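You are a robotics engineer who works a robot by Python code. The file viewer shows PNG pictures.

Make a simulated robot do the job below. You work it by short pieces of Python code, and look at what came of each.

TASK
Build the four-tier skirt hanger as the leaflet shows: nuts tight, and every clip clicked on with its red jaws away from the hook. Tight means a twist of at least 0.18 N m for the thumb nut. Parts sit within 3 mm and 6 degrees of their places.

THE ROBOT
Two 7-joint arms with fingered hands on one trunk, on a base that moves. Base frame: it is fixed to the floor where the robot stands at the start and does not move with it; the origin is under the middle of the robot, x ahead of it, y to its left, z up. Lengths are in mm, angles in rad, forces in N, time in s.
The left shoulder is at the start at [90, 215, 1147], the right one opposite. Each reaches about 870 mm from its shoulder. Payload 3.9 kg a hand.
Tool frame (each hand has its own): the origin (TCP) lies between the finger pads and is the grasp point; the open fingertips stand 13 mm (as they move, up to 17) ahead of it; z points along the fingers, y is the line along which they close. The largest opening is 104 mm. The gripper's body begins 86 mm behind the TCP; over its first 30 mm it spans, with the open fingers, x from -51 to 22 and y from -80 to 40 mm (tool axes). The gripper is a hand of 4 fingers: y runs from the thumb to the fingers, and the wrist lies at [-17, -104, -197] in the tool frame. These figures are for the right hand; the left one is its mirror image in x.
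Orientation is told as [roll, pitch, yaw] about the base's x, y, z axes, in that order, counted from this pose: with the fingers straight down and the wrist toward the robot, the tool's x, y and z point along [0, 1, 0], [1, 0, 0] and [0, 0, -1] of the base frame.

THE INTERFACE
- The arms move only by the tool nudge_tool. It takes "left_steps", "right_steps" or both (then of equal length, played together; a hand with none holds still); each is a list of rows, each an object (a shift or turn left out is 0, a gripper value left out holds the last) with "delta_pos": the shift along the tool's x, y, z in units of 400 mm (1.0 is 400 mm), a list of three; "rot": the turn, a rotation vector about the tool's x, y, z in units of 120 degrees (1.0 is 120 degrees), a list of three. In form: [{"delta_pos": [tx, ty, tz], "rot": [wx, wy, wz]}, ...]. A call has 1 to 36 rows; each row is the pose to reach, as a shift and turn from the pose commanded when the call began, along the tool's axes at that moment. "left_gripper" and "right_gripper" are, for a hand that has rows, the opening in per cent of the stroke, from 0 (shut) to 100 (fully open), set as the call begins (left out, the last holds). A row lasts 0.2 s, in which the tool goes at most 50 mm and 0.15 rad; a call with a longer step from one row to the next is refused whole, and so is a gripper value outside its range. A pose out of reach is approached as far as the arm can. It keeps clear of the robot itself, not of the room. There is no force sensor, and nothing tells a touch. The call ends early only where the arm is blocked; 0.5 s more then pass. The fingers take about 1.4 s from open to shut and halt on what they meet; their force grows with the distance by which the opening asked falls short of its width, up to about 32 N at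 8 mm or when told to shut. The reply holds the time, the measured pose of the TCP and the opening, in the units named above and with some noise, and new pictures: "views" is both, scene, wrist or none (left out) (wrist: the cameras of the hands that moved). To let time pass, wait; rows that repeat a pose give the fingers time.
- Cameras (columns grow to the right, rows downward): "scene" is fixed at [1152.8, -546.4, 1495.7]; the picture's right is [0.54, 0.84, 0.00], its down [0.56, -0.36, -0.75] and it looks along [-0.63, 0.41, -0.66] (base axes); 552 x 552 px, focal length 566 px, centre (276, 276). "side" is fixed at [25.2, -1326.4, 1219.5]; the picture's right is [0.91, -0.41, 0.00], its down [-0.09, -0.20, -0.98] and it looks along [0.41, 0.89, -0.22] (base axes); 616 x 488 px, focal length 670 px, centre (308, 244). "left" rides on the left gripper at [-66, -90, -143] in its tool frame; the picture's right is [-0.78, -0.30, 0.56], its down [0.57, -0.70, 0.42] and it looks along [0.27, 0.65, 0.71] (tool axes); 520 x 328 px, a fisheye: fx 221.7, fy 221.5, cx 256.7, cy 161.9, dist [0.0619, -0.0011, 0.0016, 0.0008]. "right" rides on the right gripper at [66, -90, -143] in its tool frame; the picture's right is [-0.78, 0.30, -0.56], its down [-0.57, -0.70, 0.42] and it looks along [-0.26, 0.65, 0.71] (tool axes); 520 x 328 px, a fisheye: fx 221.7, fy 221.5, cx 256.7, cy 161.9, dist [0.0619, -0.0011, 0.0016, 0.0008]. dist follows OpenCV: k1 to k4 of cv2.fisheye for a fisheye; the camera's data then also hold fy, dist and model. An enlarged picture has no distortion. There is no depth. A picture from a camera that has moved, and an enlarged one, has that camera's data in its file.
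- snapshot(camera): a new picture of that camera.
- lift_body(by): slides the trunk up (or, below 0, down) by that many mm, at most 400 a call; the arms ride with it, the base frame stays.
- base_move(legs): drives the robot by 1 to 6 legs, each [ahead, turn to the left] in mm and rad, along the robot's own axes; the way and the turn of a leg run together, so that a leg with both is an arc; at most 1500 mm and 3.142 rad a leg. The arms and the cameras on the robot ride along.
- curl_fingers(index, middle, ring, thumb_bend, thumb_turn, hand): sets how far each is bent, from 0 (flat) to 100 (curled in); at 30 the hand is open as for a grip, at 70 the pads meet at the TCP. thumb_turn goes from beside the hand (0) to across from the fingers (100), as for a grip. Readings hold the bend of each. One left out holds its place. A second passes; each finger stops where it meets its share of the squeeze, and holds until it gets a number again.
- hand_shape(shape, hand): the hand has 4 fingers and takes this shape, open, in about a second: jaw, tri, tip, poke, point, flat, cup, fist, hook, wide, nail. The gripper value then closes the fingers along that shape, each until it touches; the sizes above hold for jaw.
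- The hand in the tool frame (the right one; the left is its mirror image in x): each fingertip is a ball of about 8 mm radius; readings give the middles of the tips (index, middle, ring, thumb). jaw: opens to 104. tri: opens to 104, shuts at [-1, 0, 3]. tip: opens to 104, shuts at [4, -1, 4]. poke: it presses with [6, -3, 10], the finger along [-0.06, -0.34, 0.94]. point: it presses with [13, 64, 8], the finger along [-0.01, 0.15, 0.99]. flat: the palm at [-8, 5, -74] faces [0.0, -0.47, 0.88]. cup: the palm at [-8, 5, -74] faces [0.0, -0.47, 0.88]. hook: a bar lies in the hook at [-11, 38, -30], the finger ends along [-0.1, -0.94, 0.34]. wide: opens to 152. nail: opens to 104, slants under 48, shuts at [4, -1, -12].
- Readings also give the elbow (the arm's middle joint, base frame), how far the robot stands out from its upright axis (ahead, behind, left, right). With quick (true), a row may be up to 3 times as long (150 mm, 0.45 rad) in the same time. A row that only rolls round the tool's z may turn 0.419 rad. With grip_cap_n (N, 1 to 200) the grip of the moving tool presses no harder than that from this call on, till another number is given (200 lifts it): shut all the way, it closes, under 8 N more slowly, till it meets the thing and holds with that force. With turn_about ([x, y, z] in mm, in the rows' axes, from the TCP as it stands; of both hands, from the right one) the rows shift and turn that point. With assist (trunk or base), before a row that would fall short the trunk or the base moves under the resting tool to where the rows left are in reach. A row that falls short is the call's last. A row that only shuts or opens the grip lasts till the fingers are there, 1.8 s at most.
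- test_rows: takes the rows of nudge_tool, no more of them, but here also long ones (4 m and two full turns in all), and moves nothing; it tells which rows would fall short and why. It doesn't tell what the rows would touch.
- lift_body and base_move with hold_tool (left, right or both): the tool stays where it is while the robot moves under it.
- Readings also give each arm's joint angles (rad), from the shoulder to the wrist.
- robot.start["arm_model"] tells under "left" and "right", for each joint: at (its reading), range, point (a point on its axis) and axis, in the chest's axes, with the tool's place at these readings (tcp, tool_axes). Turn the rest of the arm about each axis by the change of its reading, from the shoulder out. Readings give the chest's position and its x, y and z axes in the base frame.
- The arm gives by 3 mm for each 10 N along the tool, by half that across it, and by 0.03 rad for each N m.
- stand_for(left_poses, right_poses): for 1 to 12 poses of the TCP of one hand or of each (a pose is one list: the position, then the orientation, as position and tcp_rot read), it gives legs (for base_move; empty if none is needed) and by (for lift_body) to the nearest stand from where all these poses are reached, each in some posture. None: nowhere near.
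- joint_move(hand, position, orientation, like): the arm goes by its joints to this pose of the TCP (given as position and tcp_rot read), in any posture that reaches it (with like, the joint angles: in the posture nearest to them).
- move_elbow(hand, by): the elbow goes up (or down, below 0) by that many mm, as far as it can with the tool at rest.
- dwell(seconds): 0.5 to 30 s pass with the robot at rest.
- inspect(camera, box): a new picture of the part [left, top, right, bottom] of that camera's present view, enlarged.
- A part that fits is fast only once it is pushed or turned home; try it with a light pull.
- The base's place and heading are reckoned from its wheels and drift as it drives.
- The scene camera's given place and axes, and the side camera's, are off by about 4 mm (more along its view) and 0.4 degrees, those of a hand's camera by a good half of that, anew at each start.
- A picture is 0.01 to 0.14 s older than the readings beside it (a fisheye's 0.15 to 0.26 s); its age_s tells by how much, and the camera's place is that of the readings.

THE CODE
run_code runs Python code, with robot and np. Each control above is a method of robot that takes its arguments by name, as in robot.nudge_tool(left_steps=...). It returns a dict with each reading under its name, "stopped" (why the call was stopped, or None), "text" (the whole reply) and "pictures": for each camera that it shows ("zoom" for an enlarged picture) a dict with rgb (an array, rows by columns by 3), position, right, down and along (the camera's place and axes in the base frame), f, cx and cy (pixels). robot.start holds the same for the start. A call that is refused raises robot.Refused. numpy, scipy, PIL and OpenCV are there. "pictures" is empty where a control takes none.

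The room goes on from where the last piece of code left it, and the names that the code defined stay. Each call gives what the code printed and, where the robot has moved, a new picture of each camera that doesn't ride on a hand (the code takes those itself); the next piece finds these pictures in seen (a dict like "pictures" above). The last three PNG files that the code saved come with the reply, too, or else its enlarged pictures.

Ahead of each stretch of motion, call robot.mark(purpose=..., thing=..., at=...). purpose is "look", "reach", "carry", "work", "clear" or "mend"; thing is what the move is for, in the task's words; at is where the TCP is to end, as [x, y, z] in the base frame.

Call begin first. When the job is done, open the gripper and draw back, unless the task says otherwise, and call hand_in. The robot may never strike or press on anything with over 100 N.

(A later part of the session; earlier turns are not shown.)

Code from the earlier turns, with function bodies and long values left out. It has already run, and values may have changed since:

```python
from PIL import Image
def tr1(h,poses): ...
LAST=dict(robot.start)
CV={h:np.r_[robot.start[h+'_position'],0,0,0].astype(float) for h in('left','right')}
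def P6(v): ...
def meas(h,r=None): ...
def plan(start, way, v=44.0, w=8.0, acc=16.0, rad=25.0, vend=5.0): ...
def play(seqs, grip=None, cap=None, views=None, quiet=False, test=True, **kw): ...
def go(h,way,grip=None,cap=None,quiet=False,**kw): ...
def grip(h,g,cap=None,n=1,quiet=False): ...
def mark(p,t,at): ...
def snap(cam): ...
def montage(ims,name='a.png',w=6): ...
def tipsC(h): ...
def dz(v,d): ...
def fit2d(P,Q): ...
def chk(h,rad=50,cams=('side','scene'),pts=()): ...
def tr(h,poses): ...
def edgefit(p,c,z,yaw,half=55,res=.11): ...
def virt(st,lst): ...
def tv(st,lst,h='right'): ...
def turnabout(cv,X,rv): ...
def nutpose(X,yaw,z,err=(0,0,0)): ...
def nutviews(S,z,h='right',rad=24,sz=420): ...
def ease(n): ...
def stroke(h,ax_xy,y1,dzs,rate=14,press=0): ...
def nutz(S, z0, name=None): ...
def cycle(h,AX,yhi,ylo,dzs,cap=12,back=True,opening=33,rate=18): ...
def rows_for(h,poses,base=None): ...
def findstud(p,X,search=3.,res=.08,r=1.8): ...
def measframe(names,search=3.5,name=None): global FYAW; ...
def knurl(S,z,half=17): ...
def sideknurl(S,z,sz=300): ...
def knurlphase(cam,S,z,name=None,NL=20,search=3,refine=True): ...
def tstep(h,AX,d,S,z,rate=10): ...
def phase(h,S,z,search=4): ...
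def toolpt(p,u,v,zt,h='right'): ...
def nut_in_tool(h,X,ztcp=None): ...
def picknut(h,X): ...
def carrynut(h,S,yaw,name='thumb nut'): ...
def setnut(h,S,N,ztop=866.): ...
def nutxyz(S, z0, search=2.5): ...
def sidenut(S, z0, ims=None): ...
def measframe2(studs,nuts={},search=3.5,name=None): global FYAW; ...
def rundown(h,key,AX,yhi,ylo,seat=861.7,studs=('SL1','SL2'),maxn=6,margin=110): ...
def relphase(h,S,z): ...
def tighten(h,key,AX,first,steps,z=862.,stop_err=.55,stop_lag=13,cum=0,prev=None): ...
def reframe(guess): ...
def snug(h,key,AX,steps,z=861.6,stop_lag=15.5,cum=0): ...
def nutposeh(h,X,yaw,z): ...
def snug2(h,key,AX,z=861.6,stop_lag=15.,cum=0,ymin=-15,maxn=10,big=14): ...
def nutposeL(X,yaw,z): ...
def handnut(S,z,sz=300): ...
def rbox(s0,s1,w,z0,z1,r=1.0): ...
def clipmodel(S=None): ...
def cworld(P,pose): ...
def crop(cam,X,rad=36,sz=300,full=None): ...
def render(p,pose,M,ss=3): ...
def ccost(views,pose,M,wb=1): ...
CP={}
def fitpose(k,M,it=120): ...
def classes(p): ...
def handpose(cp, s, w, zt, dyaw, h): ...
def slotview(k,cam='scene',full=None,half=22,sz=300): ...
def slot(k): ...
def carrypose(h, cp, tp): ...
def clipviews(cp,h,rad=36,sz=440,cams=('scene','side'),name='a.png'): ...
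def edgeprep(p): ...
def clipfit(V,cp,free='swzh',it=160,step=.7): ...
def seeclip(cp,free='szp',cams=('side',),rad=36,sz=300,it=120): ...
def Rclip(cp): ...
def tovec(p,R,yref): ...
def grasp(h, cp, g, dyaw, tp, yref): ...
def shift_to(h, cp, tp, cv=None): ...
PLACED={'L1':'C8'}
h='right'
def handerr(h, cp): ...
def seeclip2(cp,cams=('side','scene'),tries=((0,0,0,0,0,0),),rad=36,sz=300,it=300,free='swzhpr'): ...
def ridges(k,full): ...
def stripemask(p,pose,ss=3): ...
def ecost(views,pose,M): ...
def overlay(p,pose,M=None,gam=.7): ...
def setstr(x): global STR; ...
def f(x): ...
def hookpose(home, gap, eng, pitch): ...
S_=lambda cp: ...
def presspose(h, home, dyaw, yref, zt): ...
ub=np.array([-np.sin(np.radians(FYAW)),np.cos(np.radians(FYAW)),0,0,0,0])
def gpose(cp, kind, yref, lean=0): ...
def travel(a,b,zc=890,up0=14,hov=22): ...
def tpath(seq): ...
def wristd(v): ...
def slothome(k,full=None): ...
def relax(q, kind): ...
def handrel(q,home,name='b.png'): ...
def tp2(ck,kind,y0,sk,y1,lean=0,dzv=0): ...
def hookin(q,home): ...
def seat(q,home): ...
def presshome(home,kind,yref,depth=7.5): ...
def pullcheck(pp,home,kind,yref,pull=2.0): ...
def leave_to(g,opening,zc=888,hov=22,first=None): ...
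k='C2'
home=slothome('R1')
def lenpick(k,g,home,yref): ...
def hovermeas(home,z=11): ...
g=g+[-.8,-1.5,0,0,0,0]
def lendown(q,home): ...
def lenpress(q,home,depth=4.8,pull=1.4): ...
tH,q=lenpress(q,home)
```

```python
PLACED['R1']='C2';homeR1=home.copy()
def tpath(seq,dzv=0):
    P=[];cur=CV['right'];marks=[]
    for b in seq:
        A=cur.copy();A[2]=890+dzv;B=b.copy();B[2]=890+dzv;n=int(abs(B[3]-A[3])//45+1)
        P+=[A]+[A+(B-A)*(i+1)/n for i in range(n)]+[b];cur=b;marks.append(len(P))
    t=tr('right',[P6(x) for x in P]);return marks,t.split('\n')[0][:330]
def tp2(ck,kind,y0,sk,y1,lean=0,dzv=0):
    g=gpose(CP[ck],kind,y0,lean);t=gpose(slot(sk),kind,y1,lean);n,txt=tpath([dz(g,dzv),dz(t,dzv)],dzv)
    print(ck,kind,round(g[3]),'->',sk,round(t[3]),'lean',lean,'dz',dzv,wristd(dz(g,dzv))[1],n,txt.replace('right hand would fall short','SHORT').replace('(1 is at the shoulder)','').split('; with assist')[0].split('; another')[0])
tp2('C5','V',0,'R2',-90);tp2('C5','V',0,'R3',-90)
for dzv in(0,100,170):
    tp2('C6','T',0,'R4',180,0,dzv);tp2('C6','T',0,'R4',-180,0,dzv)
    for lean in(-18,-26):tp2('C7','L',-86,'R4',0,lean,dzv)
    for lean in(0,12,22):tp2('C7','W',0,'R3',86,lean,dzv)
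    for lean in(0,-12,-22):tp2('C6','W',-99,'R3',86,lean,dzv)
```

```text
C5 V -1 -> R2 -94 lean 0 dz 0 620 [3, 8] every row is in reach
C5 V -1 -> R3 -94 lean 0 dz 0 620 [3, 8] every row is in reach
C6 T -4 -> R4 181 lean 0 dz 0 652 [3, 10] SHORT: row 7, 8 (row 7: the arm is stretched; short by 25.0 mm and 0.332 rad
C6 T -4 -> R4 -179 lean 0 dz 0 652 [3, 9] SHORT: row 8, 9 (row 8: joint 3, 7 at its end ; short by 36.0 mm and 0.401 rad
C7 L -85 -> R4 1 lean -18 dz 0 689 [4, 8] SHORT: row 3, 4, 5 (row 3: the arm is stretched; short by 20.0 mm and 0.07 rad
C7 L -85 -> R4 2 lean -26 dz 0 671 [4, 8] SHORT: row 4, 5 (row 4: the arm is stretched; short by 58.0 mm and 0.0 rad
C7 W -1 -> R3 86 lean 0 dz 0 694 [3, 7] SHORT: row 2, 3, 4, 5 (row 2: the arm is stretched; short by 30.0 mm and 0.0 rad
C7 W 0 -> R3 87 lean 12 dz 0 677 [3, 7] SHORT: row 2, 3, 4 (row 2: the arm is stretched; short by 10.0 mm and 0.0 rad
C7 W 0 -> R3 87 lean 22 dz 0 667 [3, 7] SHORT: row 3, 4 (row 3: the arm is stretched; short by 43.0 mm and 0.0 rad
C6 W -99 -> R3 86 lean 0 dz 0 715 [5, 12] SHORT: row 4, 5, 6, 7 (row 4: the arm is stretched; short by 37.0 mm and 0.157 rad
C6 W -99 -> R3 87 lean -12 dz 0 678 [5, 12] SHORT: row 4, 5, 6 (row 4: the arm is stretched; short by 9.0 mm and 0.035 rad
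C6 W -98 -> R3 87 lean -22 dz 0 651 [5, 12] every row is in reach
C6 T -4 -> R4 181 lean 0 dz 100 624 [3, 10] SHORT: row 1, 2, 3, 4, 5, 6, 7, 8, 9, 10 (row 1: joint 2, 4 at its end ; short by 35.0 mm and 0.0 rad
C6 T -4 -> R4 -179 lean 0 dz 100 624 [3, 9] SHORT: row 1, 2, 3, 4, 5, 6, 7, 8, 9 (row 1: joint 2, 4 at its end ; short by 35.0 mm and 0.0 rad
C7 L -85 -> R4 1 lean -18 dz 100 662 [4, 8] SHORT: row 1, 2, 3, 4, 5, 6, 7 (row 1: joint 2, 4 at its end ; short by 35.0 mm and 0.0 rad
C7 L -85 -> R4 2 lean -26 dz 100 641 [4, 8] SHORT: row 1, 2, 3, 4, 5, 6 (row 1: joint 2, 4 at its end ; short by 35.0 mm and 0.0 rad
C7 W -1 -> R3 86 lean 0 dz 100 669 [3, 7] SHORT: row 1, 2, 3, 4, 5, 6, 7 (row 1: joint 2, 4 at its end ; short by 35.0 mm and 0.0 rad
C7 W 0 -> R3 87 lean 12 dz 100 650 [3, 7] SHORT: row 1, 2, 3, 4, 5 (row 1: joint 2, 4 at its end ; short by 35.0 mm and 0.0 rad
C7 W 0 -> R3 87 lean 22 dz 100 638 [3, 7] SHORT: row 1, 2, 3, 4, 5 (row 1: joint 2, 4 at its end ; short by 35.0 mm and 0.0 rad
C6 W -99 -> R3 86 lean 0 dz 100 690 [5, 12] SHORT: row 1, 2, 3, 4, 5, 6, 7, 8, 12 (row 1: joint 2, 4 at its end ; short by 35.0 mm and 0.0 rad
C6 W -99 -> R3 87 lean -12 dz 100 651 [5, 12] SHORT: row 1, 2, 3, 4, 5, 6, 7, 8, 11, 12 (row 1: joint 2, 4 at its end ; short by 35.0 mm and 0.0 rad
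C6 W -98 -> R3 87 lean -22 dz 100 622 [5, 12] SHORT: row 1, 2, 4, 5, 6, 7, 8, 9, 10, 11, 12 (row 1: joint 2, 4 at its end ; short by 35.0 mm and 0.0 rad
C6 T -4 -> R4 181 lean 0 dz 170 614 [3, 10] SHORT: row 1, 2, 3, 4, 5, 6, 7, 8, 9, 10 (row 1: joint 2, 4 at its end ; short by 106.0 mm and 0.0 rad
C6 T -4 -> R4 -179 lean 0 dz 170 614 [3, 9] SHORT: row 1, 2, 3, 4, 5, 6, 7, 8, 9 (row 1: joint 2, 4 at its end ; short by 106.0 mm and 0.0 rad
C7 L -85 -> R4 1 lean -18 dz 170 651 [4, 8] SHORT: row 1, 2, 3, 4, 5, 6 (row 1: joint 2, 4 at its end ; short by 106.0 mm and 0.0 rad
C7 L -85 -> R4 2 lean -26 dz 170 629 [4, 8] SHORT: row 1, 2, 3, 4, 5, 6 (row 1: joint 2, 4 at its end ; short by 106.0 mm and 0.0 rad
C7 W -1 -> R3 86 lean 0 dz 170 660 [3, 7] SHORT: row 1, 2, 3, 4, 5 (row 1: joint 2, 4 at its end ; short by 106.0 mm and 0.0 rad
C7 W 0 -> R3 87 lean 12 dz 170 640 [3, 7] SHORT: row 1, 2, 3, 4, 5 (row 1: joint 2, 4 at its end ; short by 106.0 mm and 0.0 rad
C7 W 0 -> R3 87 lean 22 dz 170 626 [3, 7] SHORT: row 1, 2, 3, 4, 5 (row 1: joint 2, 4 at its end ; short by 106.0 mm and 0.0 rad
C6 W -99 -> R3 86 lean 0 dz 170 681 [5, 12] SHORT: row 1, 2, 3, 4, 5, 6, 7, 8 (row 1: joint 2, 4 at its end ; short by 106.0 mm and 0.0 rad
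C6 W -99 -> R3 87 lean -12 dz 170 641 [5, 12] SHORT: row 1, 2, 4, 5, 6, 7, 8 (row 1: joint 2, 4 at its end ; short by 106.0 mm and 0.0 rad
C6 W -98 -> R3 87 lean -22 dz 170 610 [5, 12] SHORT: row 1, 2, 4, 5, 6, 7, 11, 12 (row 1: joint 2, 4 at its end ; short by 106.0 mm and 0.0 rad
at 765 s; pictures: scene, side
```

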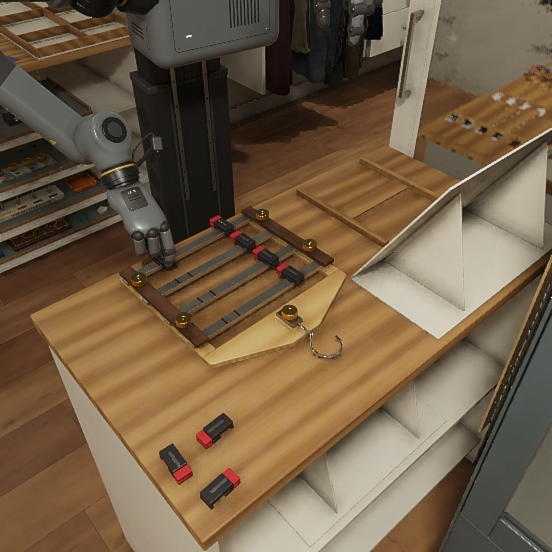

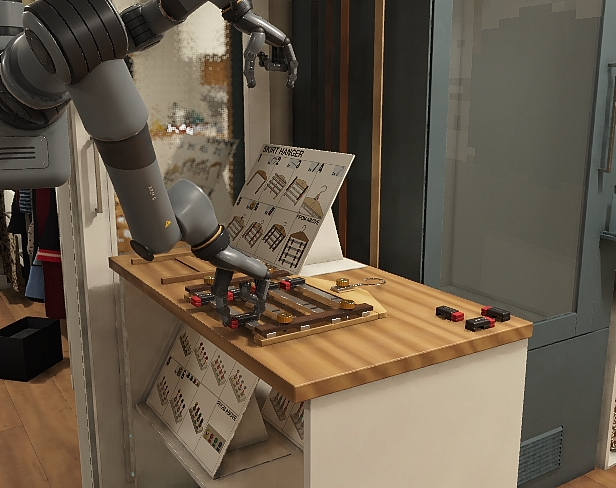

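```python
CP['C5']+=[.3,-.1,0,-.3];CP['C6']+=[.3,-.3,0,.3]
k='C5';g=gpose(CP[k],'V',0)+[.5,-.5,0,0,0,0];leave_to(g,55)
e,im=handerr(h,CP[k]);print('true-CV',e)
q2,ims=seeclip2(homeR1,it=300);print('R1',q2-homeR1);montage(ims+[im],'b.png')
home=slothome('R2')
V=clipviews(CP[k],h,rad=45);chk(h,30)
```

```text
right t 769.9 meas [ 742.1  -384.6   857.7    -1.6     0.06   -0.17] err [-2.51  0.3   0.    0.09  0.06 -0.17] open 58.4 stopped None
   tips [[9.7, 35.1, 3.7], [-10.6, -3.4, -45.9], [-30.0, -7.0, -54.5], [0.1, -37.0, 3.4]] bend [49.0, 93.0, 95.0, 47.0, 100.0] q [1.229, 0.958, -1.745, 1.038, 1.414, -0.412, 0.625] elbow [318.9, -392.5, 1205.7] chest [-0.4, 0.6, 1233.9]
  fit {'s': 0.11, 'w': 0.19, 'h': 0.0} score 396.6
true-CV [-3.24 -0.42]
  fit {'s': -0.47, 'w': 1.08, 'z': 0.2, 'h': -0.44, 'p': 0.67, 'r': 1.07} score 482.6
R1 [ 0.64 -0.99  0.2  -0.44  0.67  1.07]
R2 ridges [-1.75 -0.44] 0.01 20.1
  ridges not used
at 770 s; pictures: scene, side, a.png, b.png
```

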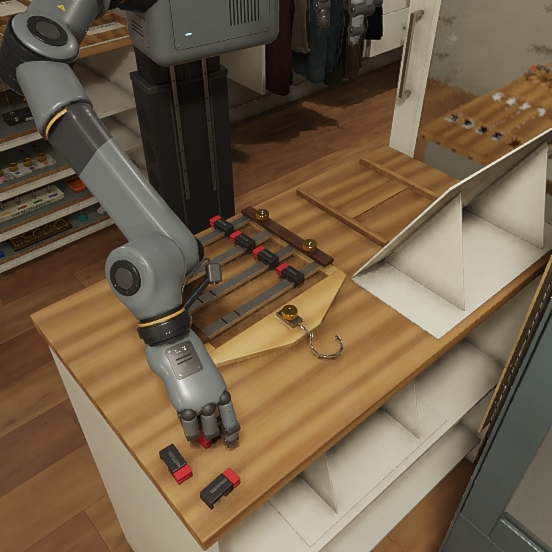

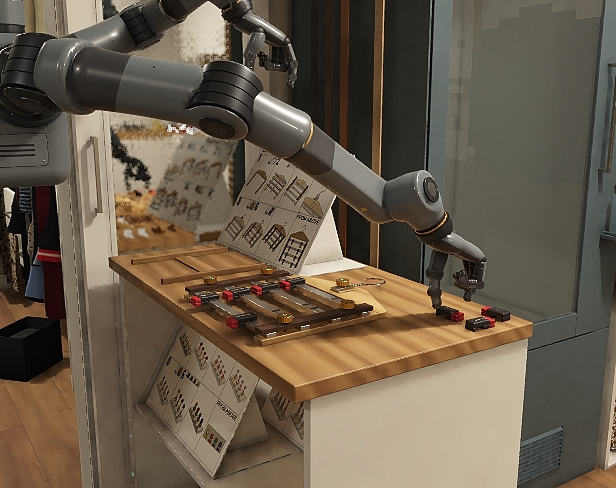

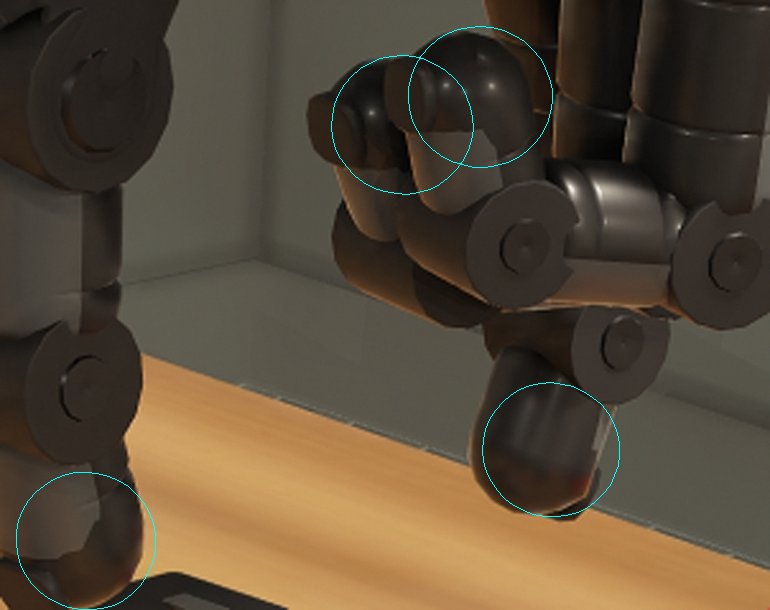

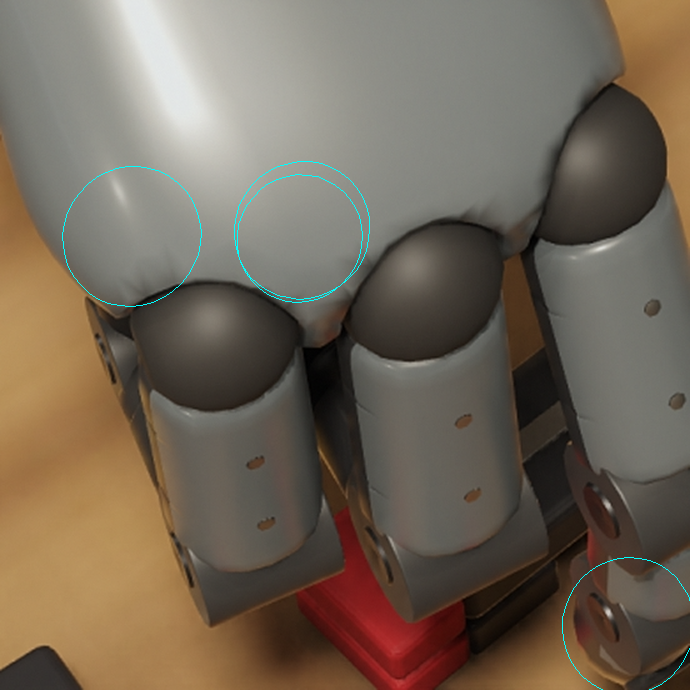

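```python
def widthpick(k,g,home,yref,kind):
    go(h,[(dz(g,10),6),(g,5)],grip=31,cap=10,rad=2,vend=3,quiet=True);grip(h,0,cap=10)
    cp=np.r_[CP[k],0,0];q,ims=seeclip2(cp,tries=((0,0,0,0,0,0),(0,0,0.4,5,0,0),(-1,0,.4,4,0,0)));print('in grip',q-cp,(tipsC(h)[::3]-q[:3])@Rclip(q))
    clipviews(q,h,rad=36,name='b.png')
    assert 13<LAST['right_opening']<22 and abs((q-cp)[:3]).max()<3.5 and abs((q-cp)[3:]).max()<9
    qr=relax(q,kind);HOV=hookpose(home,2.5,-3.8,9)
    t=shift_to(h,qr,HOV);t[3]+=360*round((yref-t[3])/360);mark('carry','clip',dz(t,-7))
    go(h,travel(CV[h],t,890,hov=0),rad=22)
    q,ims=seeclip2(HOV,tries=((0,0,0,0,0,0),(1,0,0,3,0,0),(-1,0,0,-3,0,0),(0,2,-1,0,0,0),(0,-2,-1,0,0,0)));print('hover',q-HOV)
    clipviews(q,h,rad=36,sz=480);return q
home=np.r_[slot('R2'),0,0]+[-.1,-.3,0,.4,0,0]
g=g+[.8,0,0,0,0,0]
q=widthpick(k,g,home,-94,'V')
fs=snap('scene')
for kk in('R2','R3','R4'):
    X,sc,ln=ridges(kk,fs);print(kk,X-slot(kk)[:2],sc,ln)
Image.fromarray(slotview('R2',full=fs,sz=440)).save('c.png')
```

```text
right t 772.9 meas [ 743.   -383.6   837.     -1.6    -0.06   -0.17] err [-2.41  1.3   1.3   0.09 -0.06 -0.17] open 18.6 stopped None
   tips [[7.3, 14.3, 5.2], [-10.7, -3.1, -52.6], [-30.0, -6.5, -60.2], [-0.6, -18.4, 1.7]] bend [65.0, 97.0, 99.0, 62.0, 100.0] q [1.225, 0.911, -1.792, 0.979, 1.463, -0.372, 0.607] elbow [326.3, -381.3, 1195.5] chest [0.2, 0.5, 1230.0]
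  fit {'s': 0.04, 'w': 0.22, 'z': -0.44, 'h': 4.18, 'p': -0.55, 'r': -0.88} score 642.1
  fit {'s': 0.35, 'w': -1.46, 'z': -0.45, 'h': 2.09, 'p': -0.04, 'r': -1.47} score 658.6
  fit {'s': 0.65, 'w': -0.56, 'z': -0.37, 'h': 3.25, 'p': 0.05, 'r': -1.4} score 659.5
in grip [-1.37 -0.77  0.03  7.25  0.05 -1.4 ] [[ 19.37  17.09  10.81]
 [ 15.46 -16.4   13.49]]
relax -1.3
right t 777.5 meas [ 419.3  -278.5   856.6   -99.24    1.38    8.94] err [-4.21  1.8  -0.7   0.03 -0.21  0.02] open 17.6 stopped None
   tips [[7.3, 14.3, 5.2], [-10.9, -2.2, -58.1], [-30.0, -4.1, -63.8], [-0.5, -18.0, 3.1]] bend [65.0, 100.0, 100.0, 63.0, 100.0] q [0.559, 1.14, -1.164, 2.264, 0.689, -1.958, 3.014] elbow [206.9, -462.6, 1125.5] chest [0.1, 0.6, 1230.1]
  fit {'s': 2.06, 'w': -0.75, 'z': -3.03, 'h': -2.75, 'p': -0.2, 'r': 2.33} score 676.7
  fit {'s': 2.97, 'w': -1.17, 'z': -3.09, 'h': -5.86, 'p': -0.26, 'r': 2.04} score 677.2
  fit {'s': 1.12, 'w': -0.58, 'z': -3.04, 'h': 0.33, 'p': -0.2, 'r': 1.98} score 677.1
  fit {'s': 2.38, 'w': 1.24, 'z': -2.01, 'h': -2.66, 'p': -0.18, 'r': 2.27} score 676.0
  fit {'s': 0.68, 'w': 1.0, 'z': -0.58, 'h': -5.21, 'p': -0.1, 'r': 1.42} score 497.5
hover [-2.16  0.49 -3.09 -2.86 -0.26  2.04]
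R2 [-0.16 -0.28] 0.58 16.9
R3 [-0.44 -0.12] 0.82 16.8
R4 [-0.27  0.11] 0.9 16.6
at 778 s; pictures: scene, side, b.png, a.png, c.png
```

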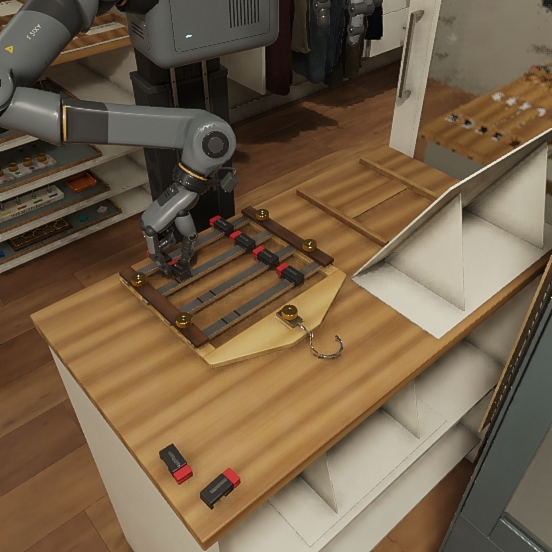

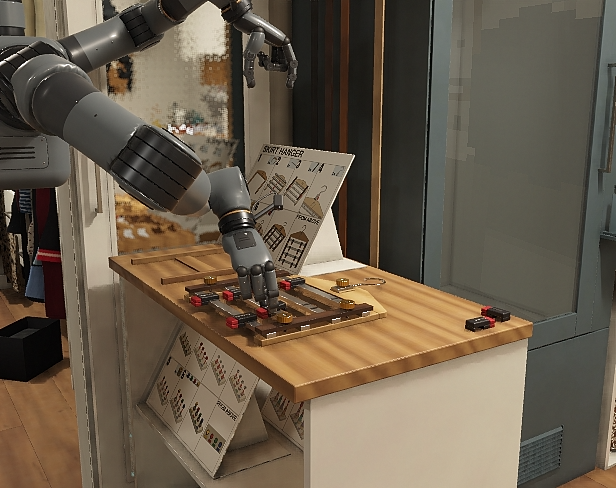

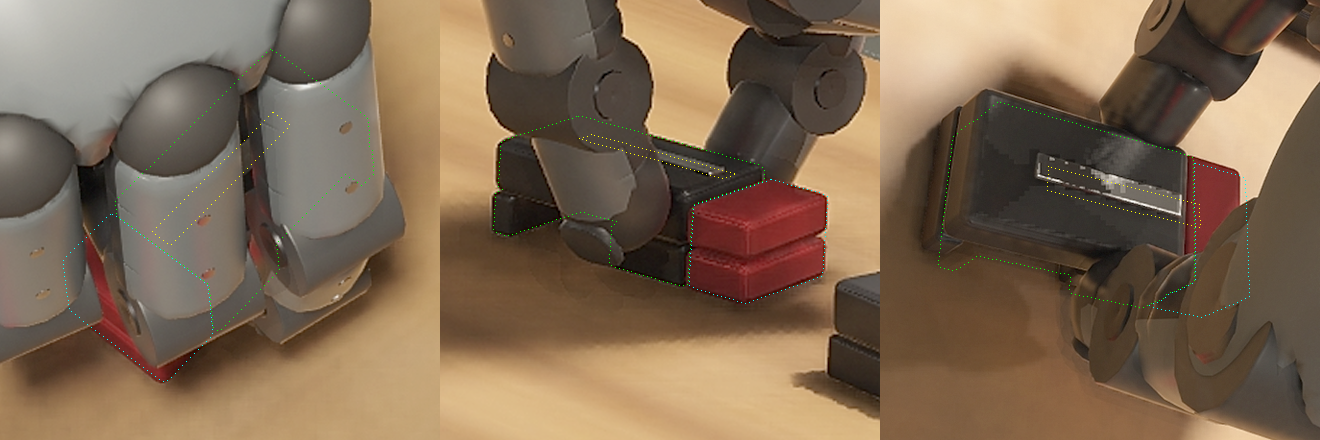

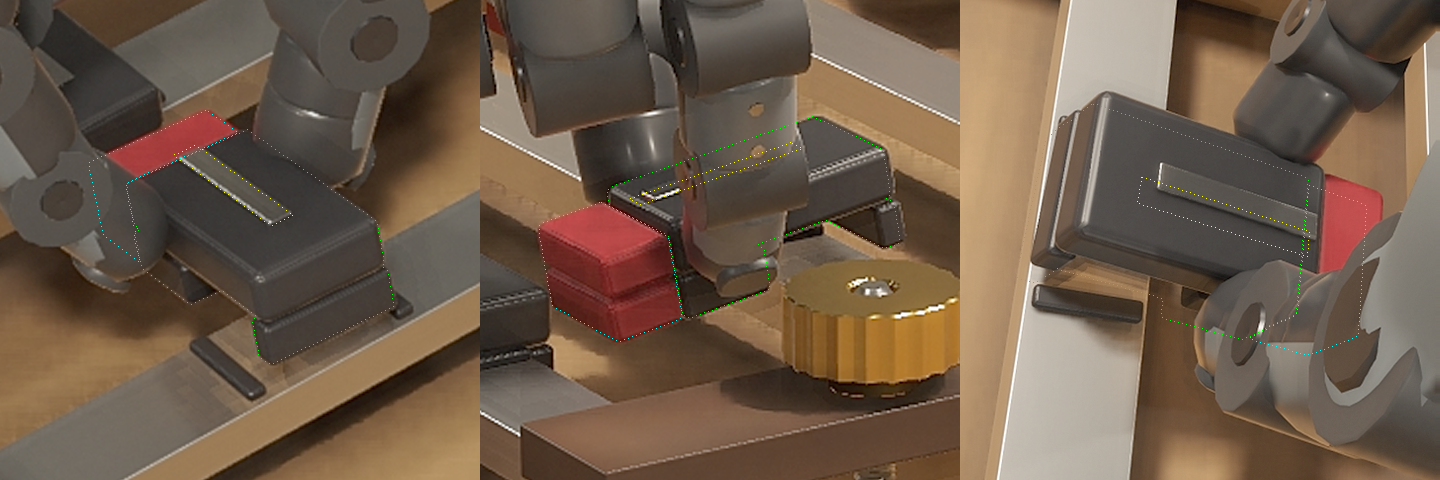

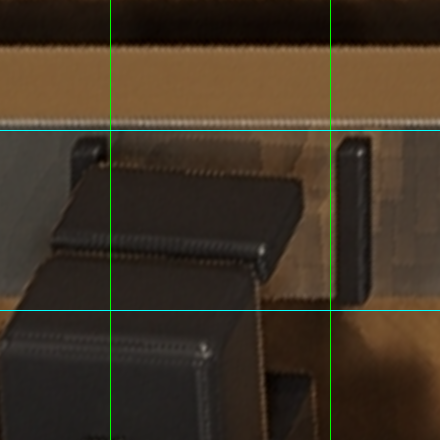

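```python
def hookin(q,home):
    cv0=CV[h].copy();S_=lambda cp:shift_to(h,q,cp,cv0)
    e0=7.2-(Rclip(home).T@(cworld(np.array([9.4,0,0]),q)-home[:3]))[2]
    way=[(S_(hookpose(home,2.0,max(-1.2,min(e0+.5,1)),10)),8),(S_(hookpose(home,1.8,2.2,10.5)),3),(S_(hookpose(home,.1,2.3,10.5)),2)]
    P=plan(CV[h],way,rad=.8,vend=2,w=20);play({h:P})
    A=hookpose(home,.1,2.3,10.5);q2,ims=seeclip2(A,tries=((0,0,0,0,0,0),(0,0,-1,3,-2,0),(0,0,0,-3,0,0)),it=330);print('off aim',q2-A)
    clipviews(q2,h,rad=36,sz=440,name='b.png');return q2
q=hookin(q,home)
d=q-hookpose(home,.1,2.3,10.5)
assert abs(d[:3]).max()<1.5 and abs(d[3:]).max()<4.5
q=seat(q,home)
```

```text
right t 778.5 meas [ 424.5  -281.6   853.1   -96.14    3.95   10.2 ] err [-3.41  0.58 -0.68 -0.13 -0.05  0.14] open 16.8 stopped None
   tips [[8.4, 13.5, 4.2], [-10.9, -2.2, -58.1], [-30.0, -4.1, -63.8], [0.1, -15.9, 1.6]] bend [67.0, 100.0, 100.0, 63.0, 100.0] q [0.539, 1.189, -1.164, 2.281, 0.648, -1.864, 2.967] elbow [193.7, -470.5, 1130.3] chest [0.3, 0.6, 1230.1]
  fit {'s': -0.23, 'w': 0.91, 'z': -0.11, 'h': 0.16, 'p': -1.8, 'r': -1.04} score 690.0
  fit {'s': -0.13, 'w': 1.06, 'z': 0.91, 'h': -2.81, 'p': 0.3, 'r': -0.69} score 687.9
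  fit {'s': -0.29, 'w': 0.86, 'z': -0.1, 'h': 3.06, 'p': -1.67, 'r': -1.2} score 690.8
off aim [ 0.38 -0.83 -0.1   0.06 -1.67 -1.2 ]
right t 779.7 meas [ 426.5  -280.5   851.3   -96.43    1.15    4.35] err [-2.52  0.19  0.03  0.02  0.03  0.06] open 16.0 stopped None
   tips [[8.2, 11.5, 3.2], [-10.9, -2.2, -58.1], [-30.0, -4.1, -63.8], [-0.1, -14.6, 1.8]] bend [68.0, 100.0, 100.0, 64.0, 100.0] q [0.585, 1.124, -1.157, 2.213, 0.74, -1.95, 2.904] elbow [209.3, -457.1, 1125.1] chest [0.4, 0.6, 1230.2]
  fit {'s': -0.04, 'w': -1.02, 'z': 0.5, 'h': 2.09, 'p': 0.1, 'r': 1.63} score 649.3
  fit {'s': -0.27, 'w': -0.74, 'z': 0.21, 'h': -0.07, 'p': -1.33, 'r': 0.08} score 666.8
seated [0.13 0.77 3.31 0.93 5.17 0.08]
at 780 s; pictures: scene, side, b.png, a.png
```

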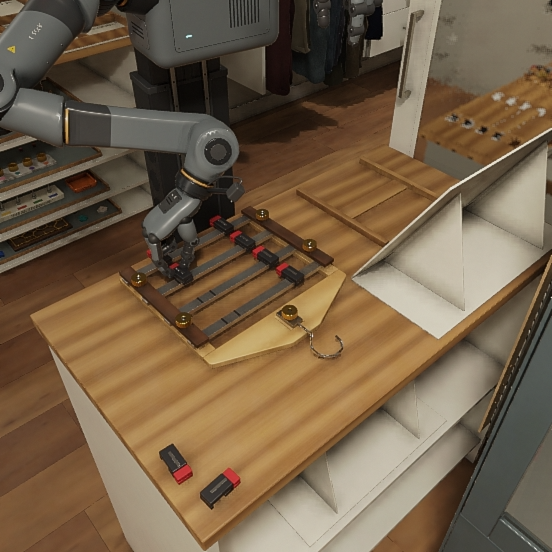

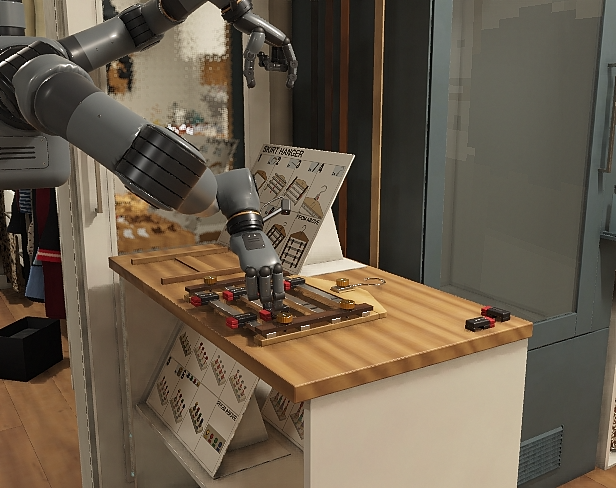

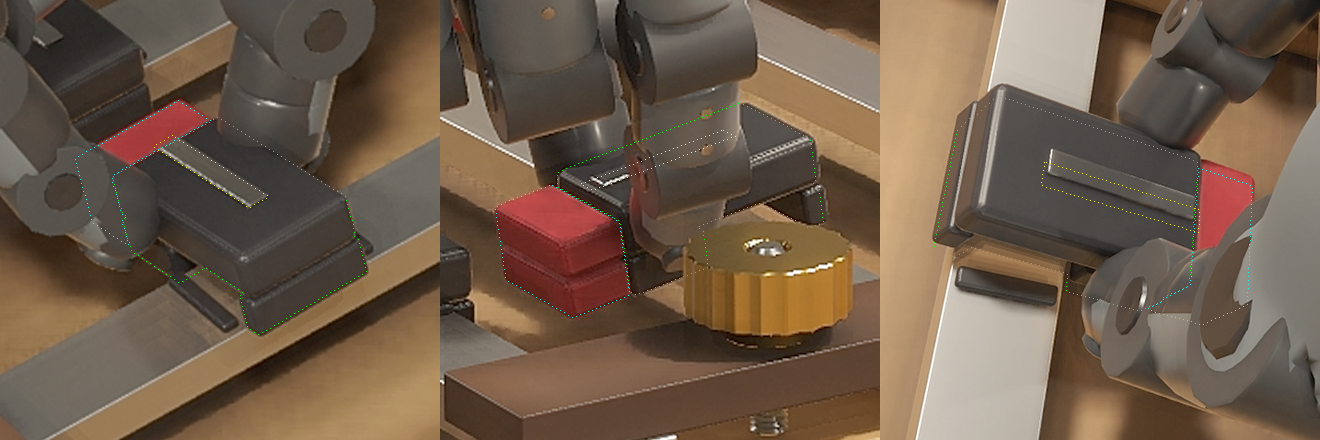

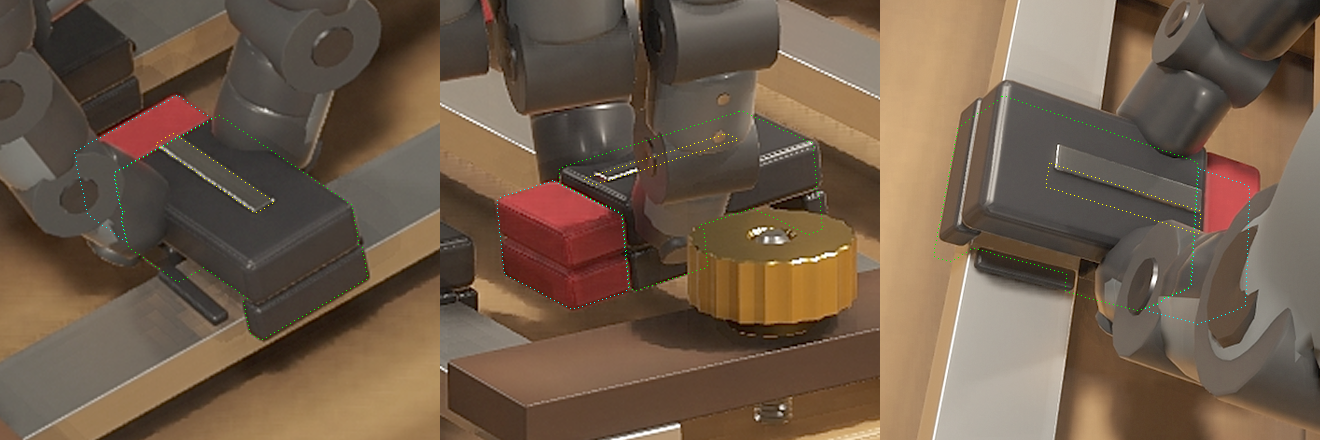

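```python
t=shift_to(h,q,home+[-.2,0,1.9,0,3.5,0]);P=plan(CV[h],[(t,2.5)],vend=2,w=20);play({h:P})
q,ims=seeclip2(home+[0,0,2.2,0,4,0],tries=((0,0,0,0,0,0),(0,.7,1,1,1,0)),it=330);print('seated',q-home);V=clipviews(q,h,rad=36,sz=480)
print(tr1(h,[P6(grasp(h,home,(0,0,z),77,(3.0,-2.4,0),-94)) for z in(33,22)]))
```

```text
right t 780.4 meas [ 426.2  -281.1   849.5   -97.23    0.69    2.69] err [-2.86 -0.02 -0.96  0.17 -0.02  0.01] open 15.9 stopped None
   tips [[8.2, 11.5, 3.2], [-10.9, -2.2, -58.1], [-30.0, -4.1, -63.8], [-0.1, -14.6, 1.8]] bend [68.0, 100.0, 100.0, 64.0, 100.0] q [0.592, 1.108, -1.148, 2.192, 0.773, -1.969, 2.897] elbow [214.4, -456.8, 1121.9] chest [0.5, 0.4, 1230.1]
  fit {'s': -0.3, 'w': -0.71, 'z': -0.39, 'h': 0.9, 'p': 0.17, 'r': -0.62} score 646.2
  fit {'s': -0.16, 'w': -0.32, 'z': -1.83, 'h': 0.13, 'p': -1.71, 'r': -1.03} score 654.7
seated [ 0.09  1.05  1.37  1.13  3.29 -1.03]
every row is in reach
at 780 s; pictures: scene, side, a.png
```

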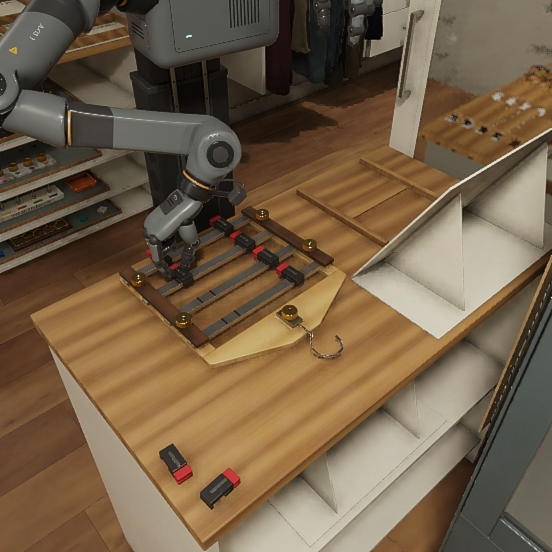

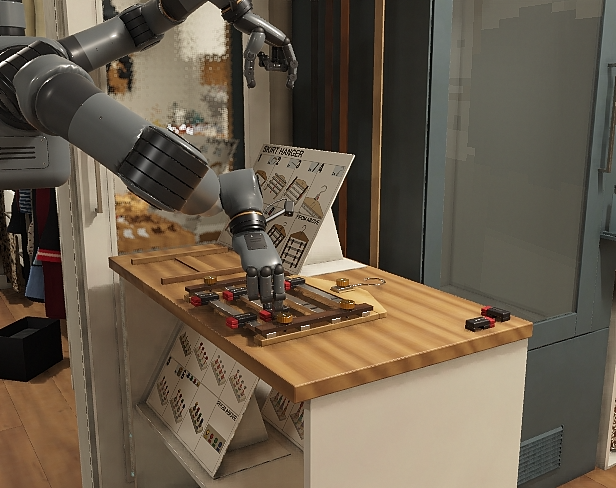

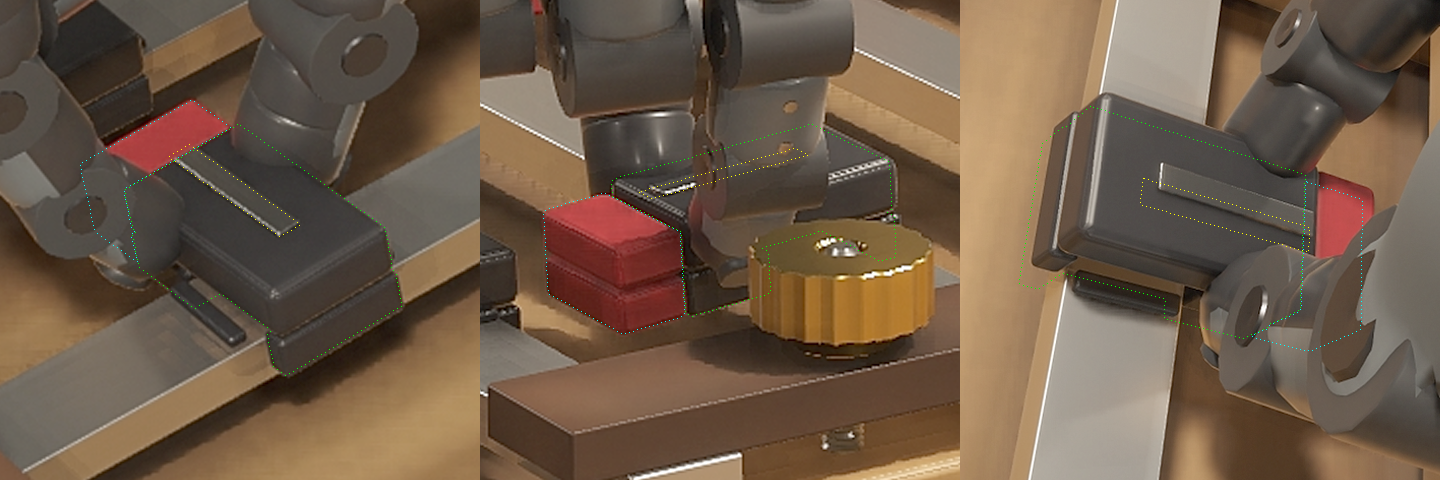

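```python
go(h,[(CV[h]-1.0*ub+[0,0,.2,0,0,0],2)],vend=1.5,quiet=True)
q,ims=seeclip2(q-.7*ub,it=300);print('shifted',q-home)
pp,q=presshome(home,'V',-94,5.5)
assert q[2]-home[2]<.4
q=pullcheck(pp,home,'V',-94,1.4)
```

```text
fit {'s': 0.11, 'w': -0.06, 'z': 0.29, 'h': 0.35, 'p': -1.42, 'r': 1.55} score 653.8
shifted [0.09 0.39 1.66 1.47 1.88 0.51]
  fit {'s': -0.48, 'w': 0.15, 'z': 0.15, 'h': -0.14, 'p': -0.29, 'r': 1.91} score 758.7
  fit {'s': -0.44, 'w': -0.01, 'z': -0.91, 'h': 0.0, 'p': -4.85, 'r': 1.82} score 763.6
loose [0.43 0.09 1.09 0.   2.15 1.82]
right t 786.9 meas [ 442.7  -277.8   861.    -93.33   -0.17    0.57] err [-3.29  0.55  5.2   0.03 -0.17  0.57] open 0.0 stopped None
   tips [[6.5, 2.2, 3.9], [-11.2, -1.9, -56.6], [-30.3, -5.5, -63.5], [-2.1, -6.3, 1.8]] bend [71.0, 100.0, 100.0, 71.0, 100.0] q [0.644, 1.084, -1.145, 2.143, 0.787, -1.988, 2.787] elbow [227.4, -449.0, 1124.1] chest [-1.3, 1.1, 1229.8]
  fit {'s': -0.4, 'w': 0.19, 'z': -0.17, 'h': 0.22, 'p': -0.04, 'r': 1.81} score 693.6
pressed [ 0.42 -0.13 -0.17  0.22 -0.04  1.81]
  fit {'s': -0.21, 'w': 0.04, 'z': -0.1, 'h': 0.7, 'p': -0.02, 'r': 1.21} score 735.4
unloaded [ 0.22 -0.   -0.1   0.7  -0.02  1.21]
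right t 790.3 meas [ 427.   -279.5   848.6   -92.7    -0.17    0.17] err [-1.98  0.51 -0.2  -0.04 -0.17  0.17] open 15.8 stopped None
   tips [[7.5, 14.7, 4.2], [-10.9, -2.8, -51.4], [-30.4, -6.9, -59.5], [-0.3, -17.6, 3.7]] bend [64.0, 96.0, 99.0, 64.0, 100.0] q [0.62, 1.11, -1.178, 2.185, 0.77, -1.969, 2.812] elbow [220.8, -453.3, 1123.3] chest [0.5, 0.2, 1228.7]
  fit {'s': -0.19, 'w': -0.11, 'z': -0.16, 'h': 0.36, 'p': -0.13, 'r': 0.6} score 686.7
  fit {'s': -0.12, 'w': -0.21, 'z': -1.54, 'h': 0.49, 'p': -0.86, 'r': 1.02} score 692.7
gripped [ 0.08  0.23 -0.54  0.49 -0.86  1.02]
right t 790.8 meas [ 427.1  -279.6   848.7   -92.7    -0.17    0.17] err [-1.88  0.41 -1.5  -0.04 -0.17  0.17] open 15.7 stopped None
   tips [[7.5, 14.7, 4.2], [-10.4, -3.1, -55.4], [-30.0, -6.2, -63.2], [-0.8, -17.7, 3.0]] bend [64.0, 99.0, 100.0, 64.0, 100.0] q [0.62, 1.11, -1.176, 2.185, 0.77, -1.969, 2.812] elbow [220.8, -453.3, 1123.3] chest [0.6, 0.1, 1228.6]
  fit {'s': -0.27, 'w': -0.08, 'z': -0.07, 'h': 0.26, 'p': 0.08, 'r': 0.83} score 683.0
  fit {'s': -0.08, 'w': -0.27, 'z': -2.01, 'h': 0.65, 'p': -1.11, 'r': 1.05} score 690.1
pulled [ 0.03  0.28 -0.61  0.65 -1.11  1.05]
at 791 s; pictures: scene, side, b.png, a.png
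```

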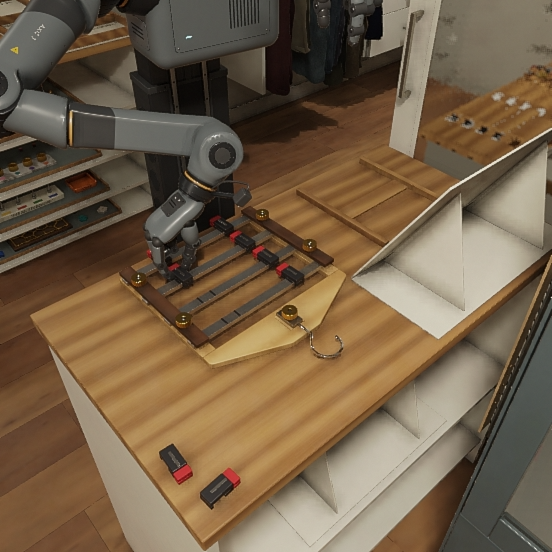

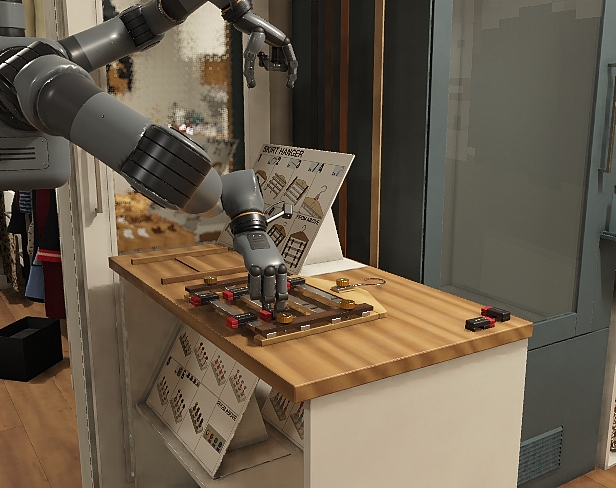

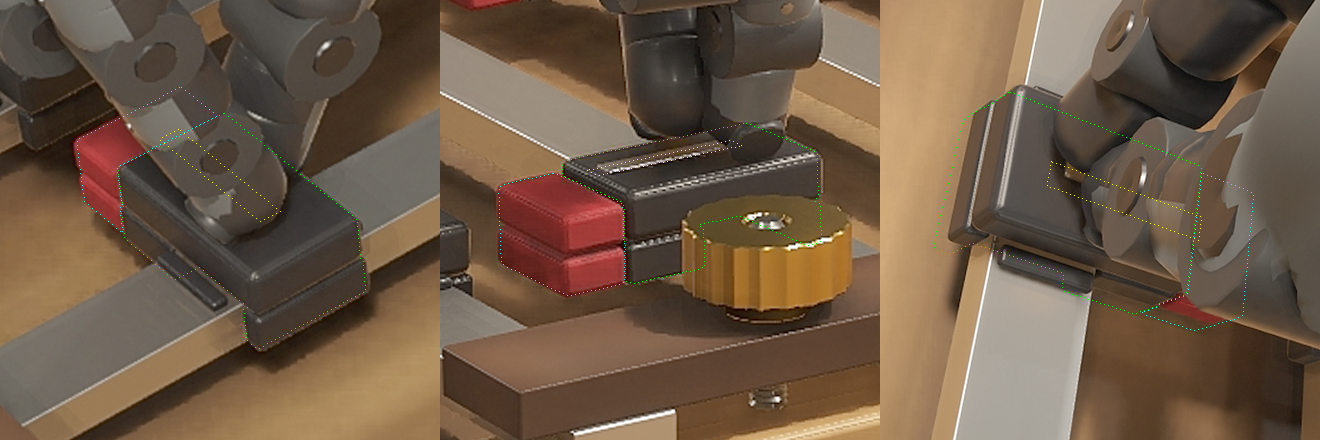

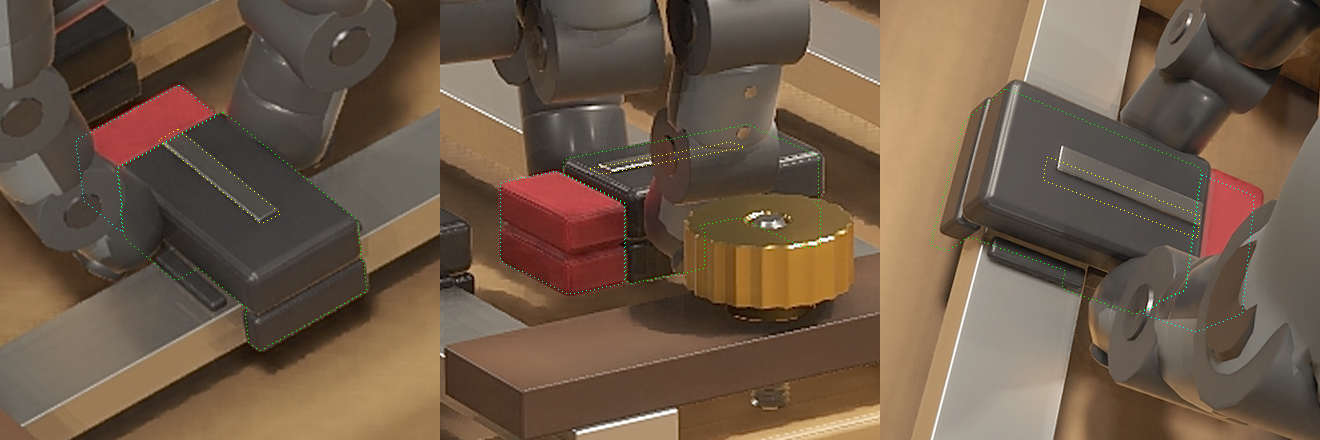

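```python
PLACED['R2']='C5';homeR2=home.copy()
def tpath(seq,dzv=0):
    c=CV['right'].copy();n0=np.array([600,-370,890,-50,0,0.]);P=[dz(c,40),n0,dz(n0,dzv)];cur=P[-1];marks=[]
    for b in seq:
        A=cur.copy();A[2]=885+dzv;B=b.copy();B[2]=885+dzv;n=int(abs(B[3]-A[3])//45+1)
        P+=[A]+[A+(B-A)*(i+1)/n for i in range(n)]+[b];cur=b;marks.append(len(P))
    t=tr('right',[P6(x) for x in P]);return marks,t.split('\n')[0][:330]
for dzv in(60,110,160):
    tp2('C6','T',0,'R4',180,0,dzv);tp2('C6','T',0,'R4',-180,0,dzv)
    for lean in(-20,-26):tp2('C7','L',-86,'R4',0,lean,dzv)
    for lean in(6,12,20):tp2('C7','W',0,'R3',86,lean,dzv)
    for lean in(-12,-18):tp2('C6','W',-99,'R4',86,lean,dzv)
```

```text
C6 T -4 -> R4 181 lean 0 dz 60 634 [7, 14] every row is in reach
C6 T -4 -> R4 -179 lean 0 dz 60 634 [7, 13] SHORT: row 12, 13 (row 12: joint 3, 7 at its end ; short by 37.0 mm and 0.401 rad
C7 L -85 -> R4 2 lean -20 dz 60 665 [6, 10] SHORT: row 5, 6, 7 (row 5: the arm is stretched; short by 7.0 mm and 0.017 rad
C7 L -85 -> R4 2 lean -26 dz 60 651 [6, 10] SHORT: row 6 (row 6: the arm is stretched; short by 7.0 mm and 0.0 rad
C7 W 0 -> R3 86 lean 6 dz 60 667 [7, 11] SHORT: row 6, 7, 8 (row 6: the arm is stretched; short by 8.0 mm and 0.035 rad
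C7 W 0 -> R3 87 lean 12 dz 60 658 [7, 11] SHORT: row 7 (row 7: the arm is stretched; short by 34.0 mm and 0.0 rad
C7 W 0 -> R3 87 lean 20 dz 60 649 [7, 11] every row is in reach
C6 W -98 -> R4 87 lean -12 dz 60 659 [7, 14] SHORT: row 7, 8 (row 7: the arm is stretched; short by 42.0 mm and 0.0 rad
C6 W -98 -> R4 87 lean -18 dz 60 642 [7, 14] every row is in reach
C6 T -4 -> R4 181 lean 0 dz 110 623 [7, 14] every row is in reach
C6 T -4 -> R4 -179 lean 0 dz 110 623 [7, 13] SHORT: row 12, 13 (row 12: joint 7 at its end ; short by 66.0 mm and 0.733 rad
C7 L -85 -> R4 2 lean -20 dz 110 654 [6, 10] SHORT: row 6 (row 6: the arm is stretched; short by 18.0 mm and 0.0 rad
C7 L -85 -> R4 2 lean -26 dz 110 638 [6, 10] every row is in reach
C7 W 0 -> R3 86 lean 6 dz 110 657 [7, 11] SHORT: row 7 (row 7: the arm is stretched; short by 48.0 mm and 0.0 rad
C7 W 0 -> R3 87 lean 12 dz 110 648 [7, 11] every row is in reach
C7 W 0 -> R3 87 lean 20 dz 110 637 [7, 11] every row is in reach
C6 W -98 -> R4 87 lean -12 dz 110 649 [7, 14] every row is in reach
C6 W -98 -> R4 87 lean -18 dz 110 630 [7, 14] every row is in reach
C6 T -4 -> R4 181 lean 0 dz 160 616 [7, 14] every row is in reach
C6 T -4 -> R4 -179 lean 0 dz 160 616 [7, 13] SHORT: row 12, 13 (row 12: joint 3, 7 at its end ; short by 36.0 mm and 0.401 rad
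C7 L -85 -> R4 2 lean -20 dz 160 646 [6, 10] every row is in reach
C7 L -85 -> R4 2 lean -26 dz 160 629 [6, 10] every row is in reach
C7 W 0 -> R3 86 lean 6 dz 160 650 [7, 11] every row is in reach
C7 W 0 -> R3 87 lean 12 dz 160 640 [7, 11] every row is in reach
C7 W 0 -> R3 87 lean 20 dz 160 629 [7, 11] every row is in reach
C6 W -98 -> R4 87 lean -12 dz 160 642 [7, 14] every row is in reach
C6 W -98 -> R4 87 lean -18 dz 160 623 [7, 14] every row is in reach
at 791 s; pictures: scene, side
```

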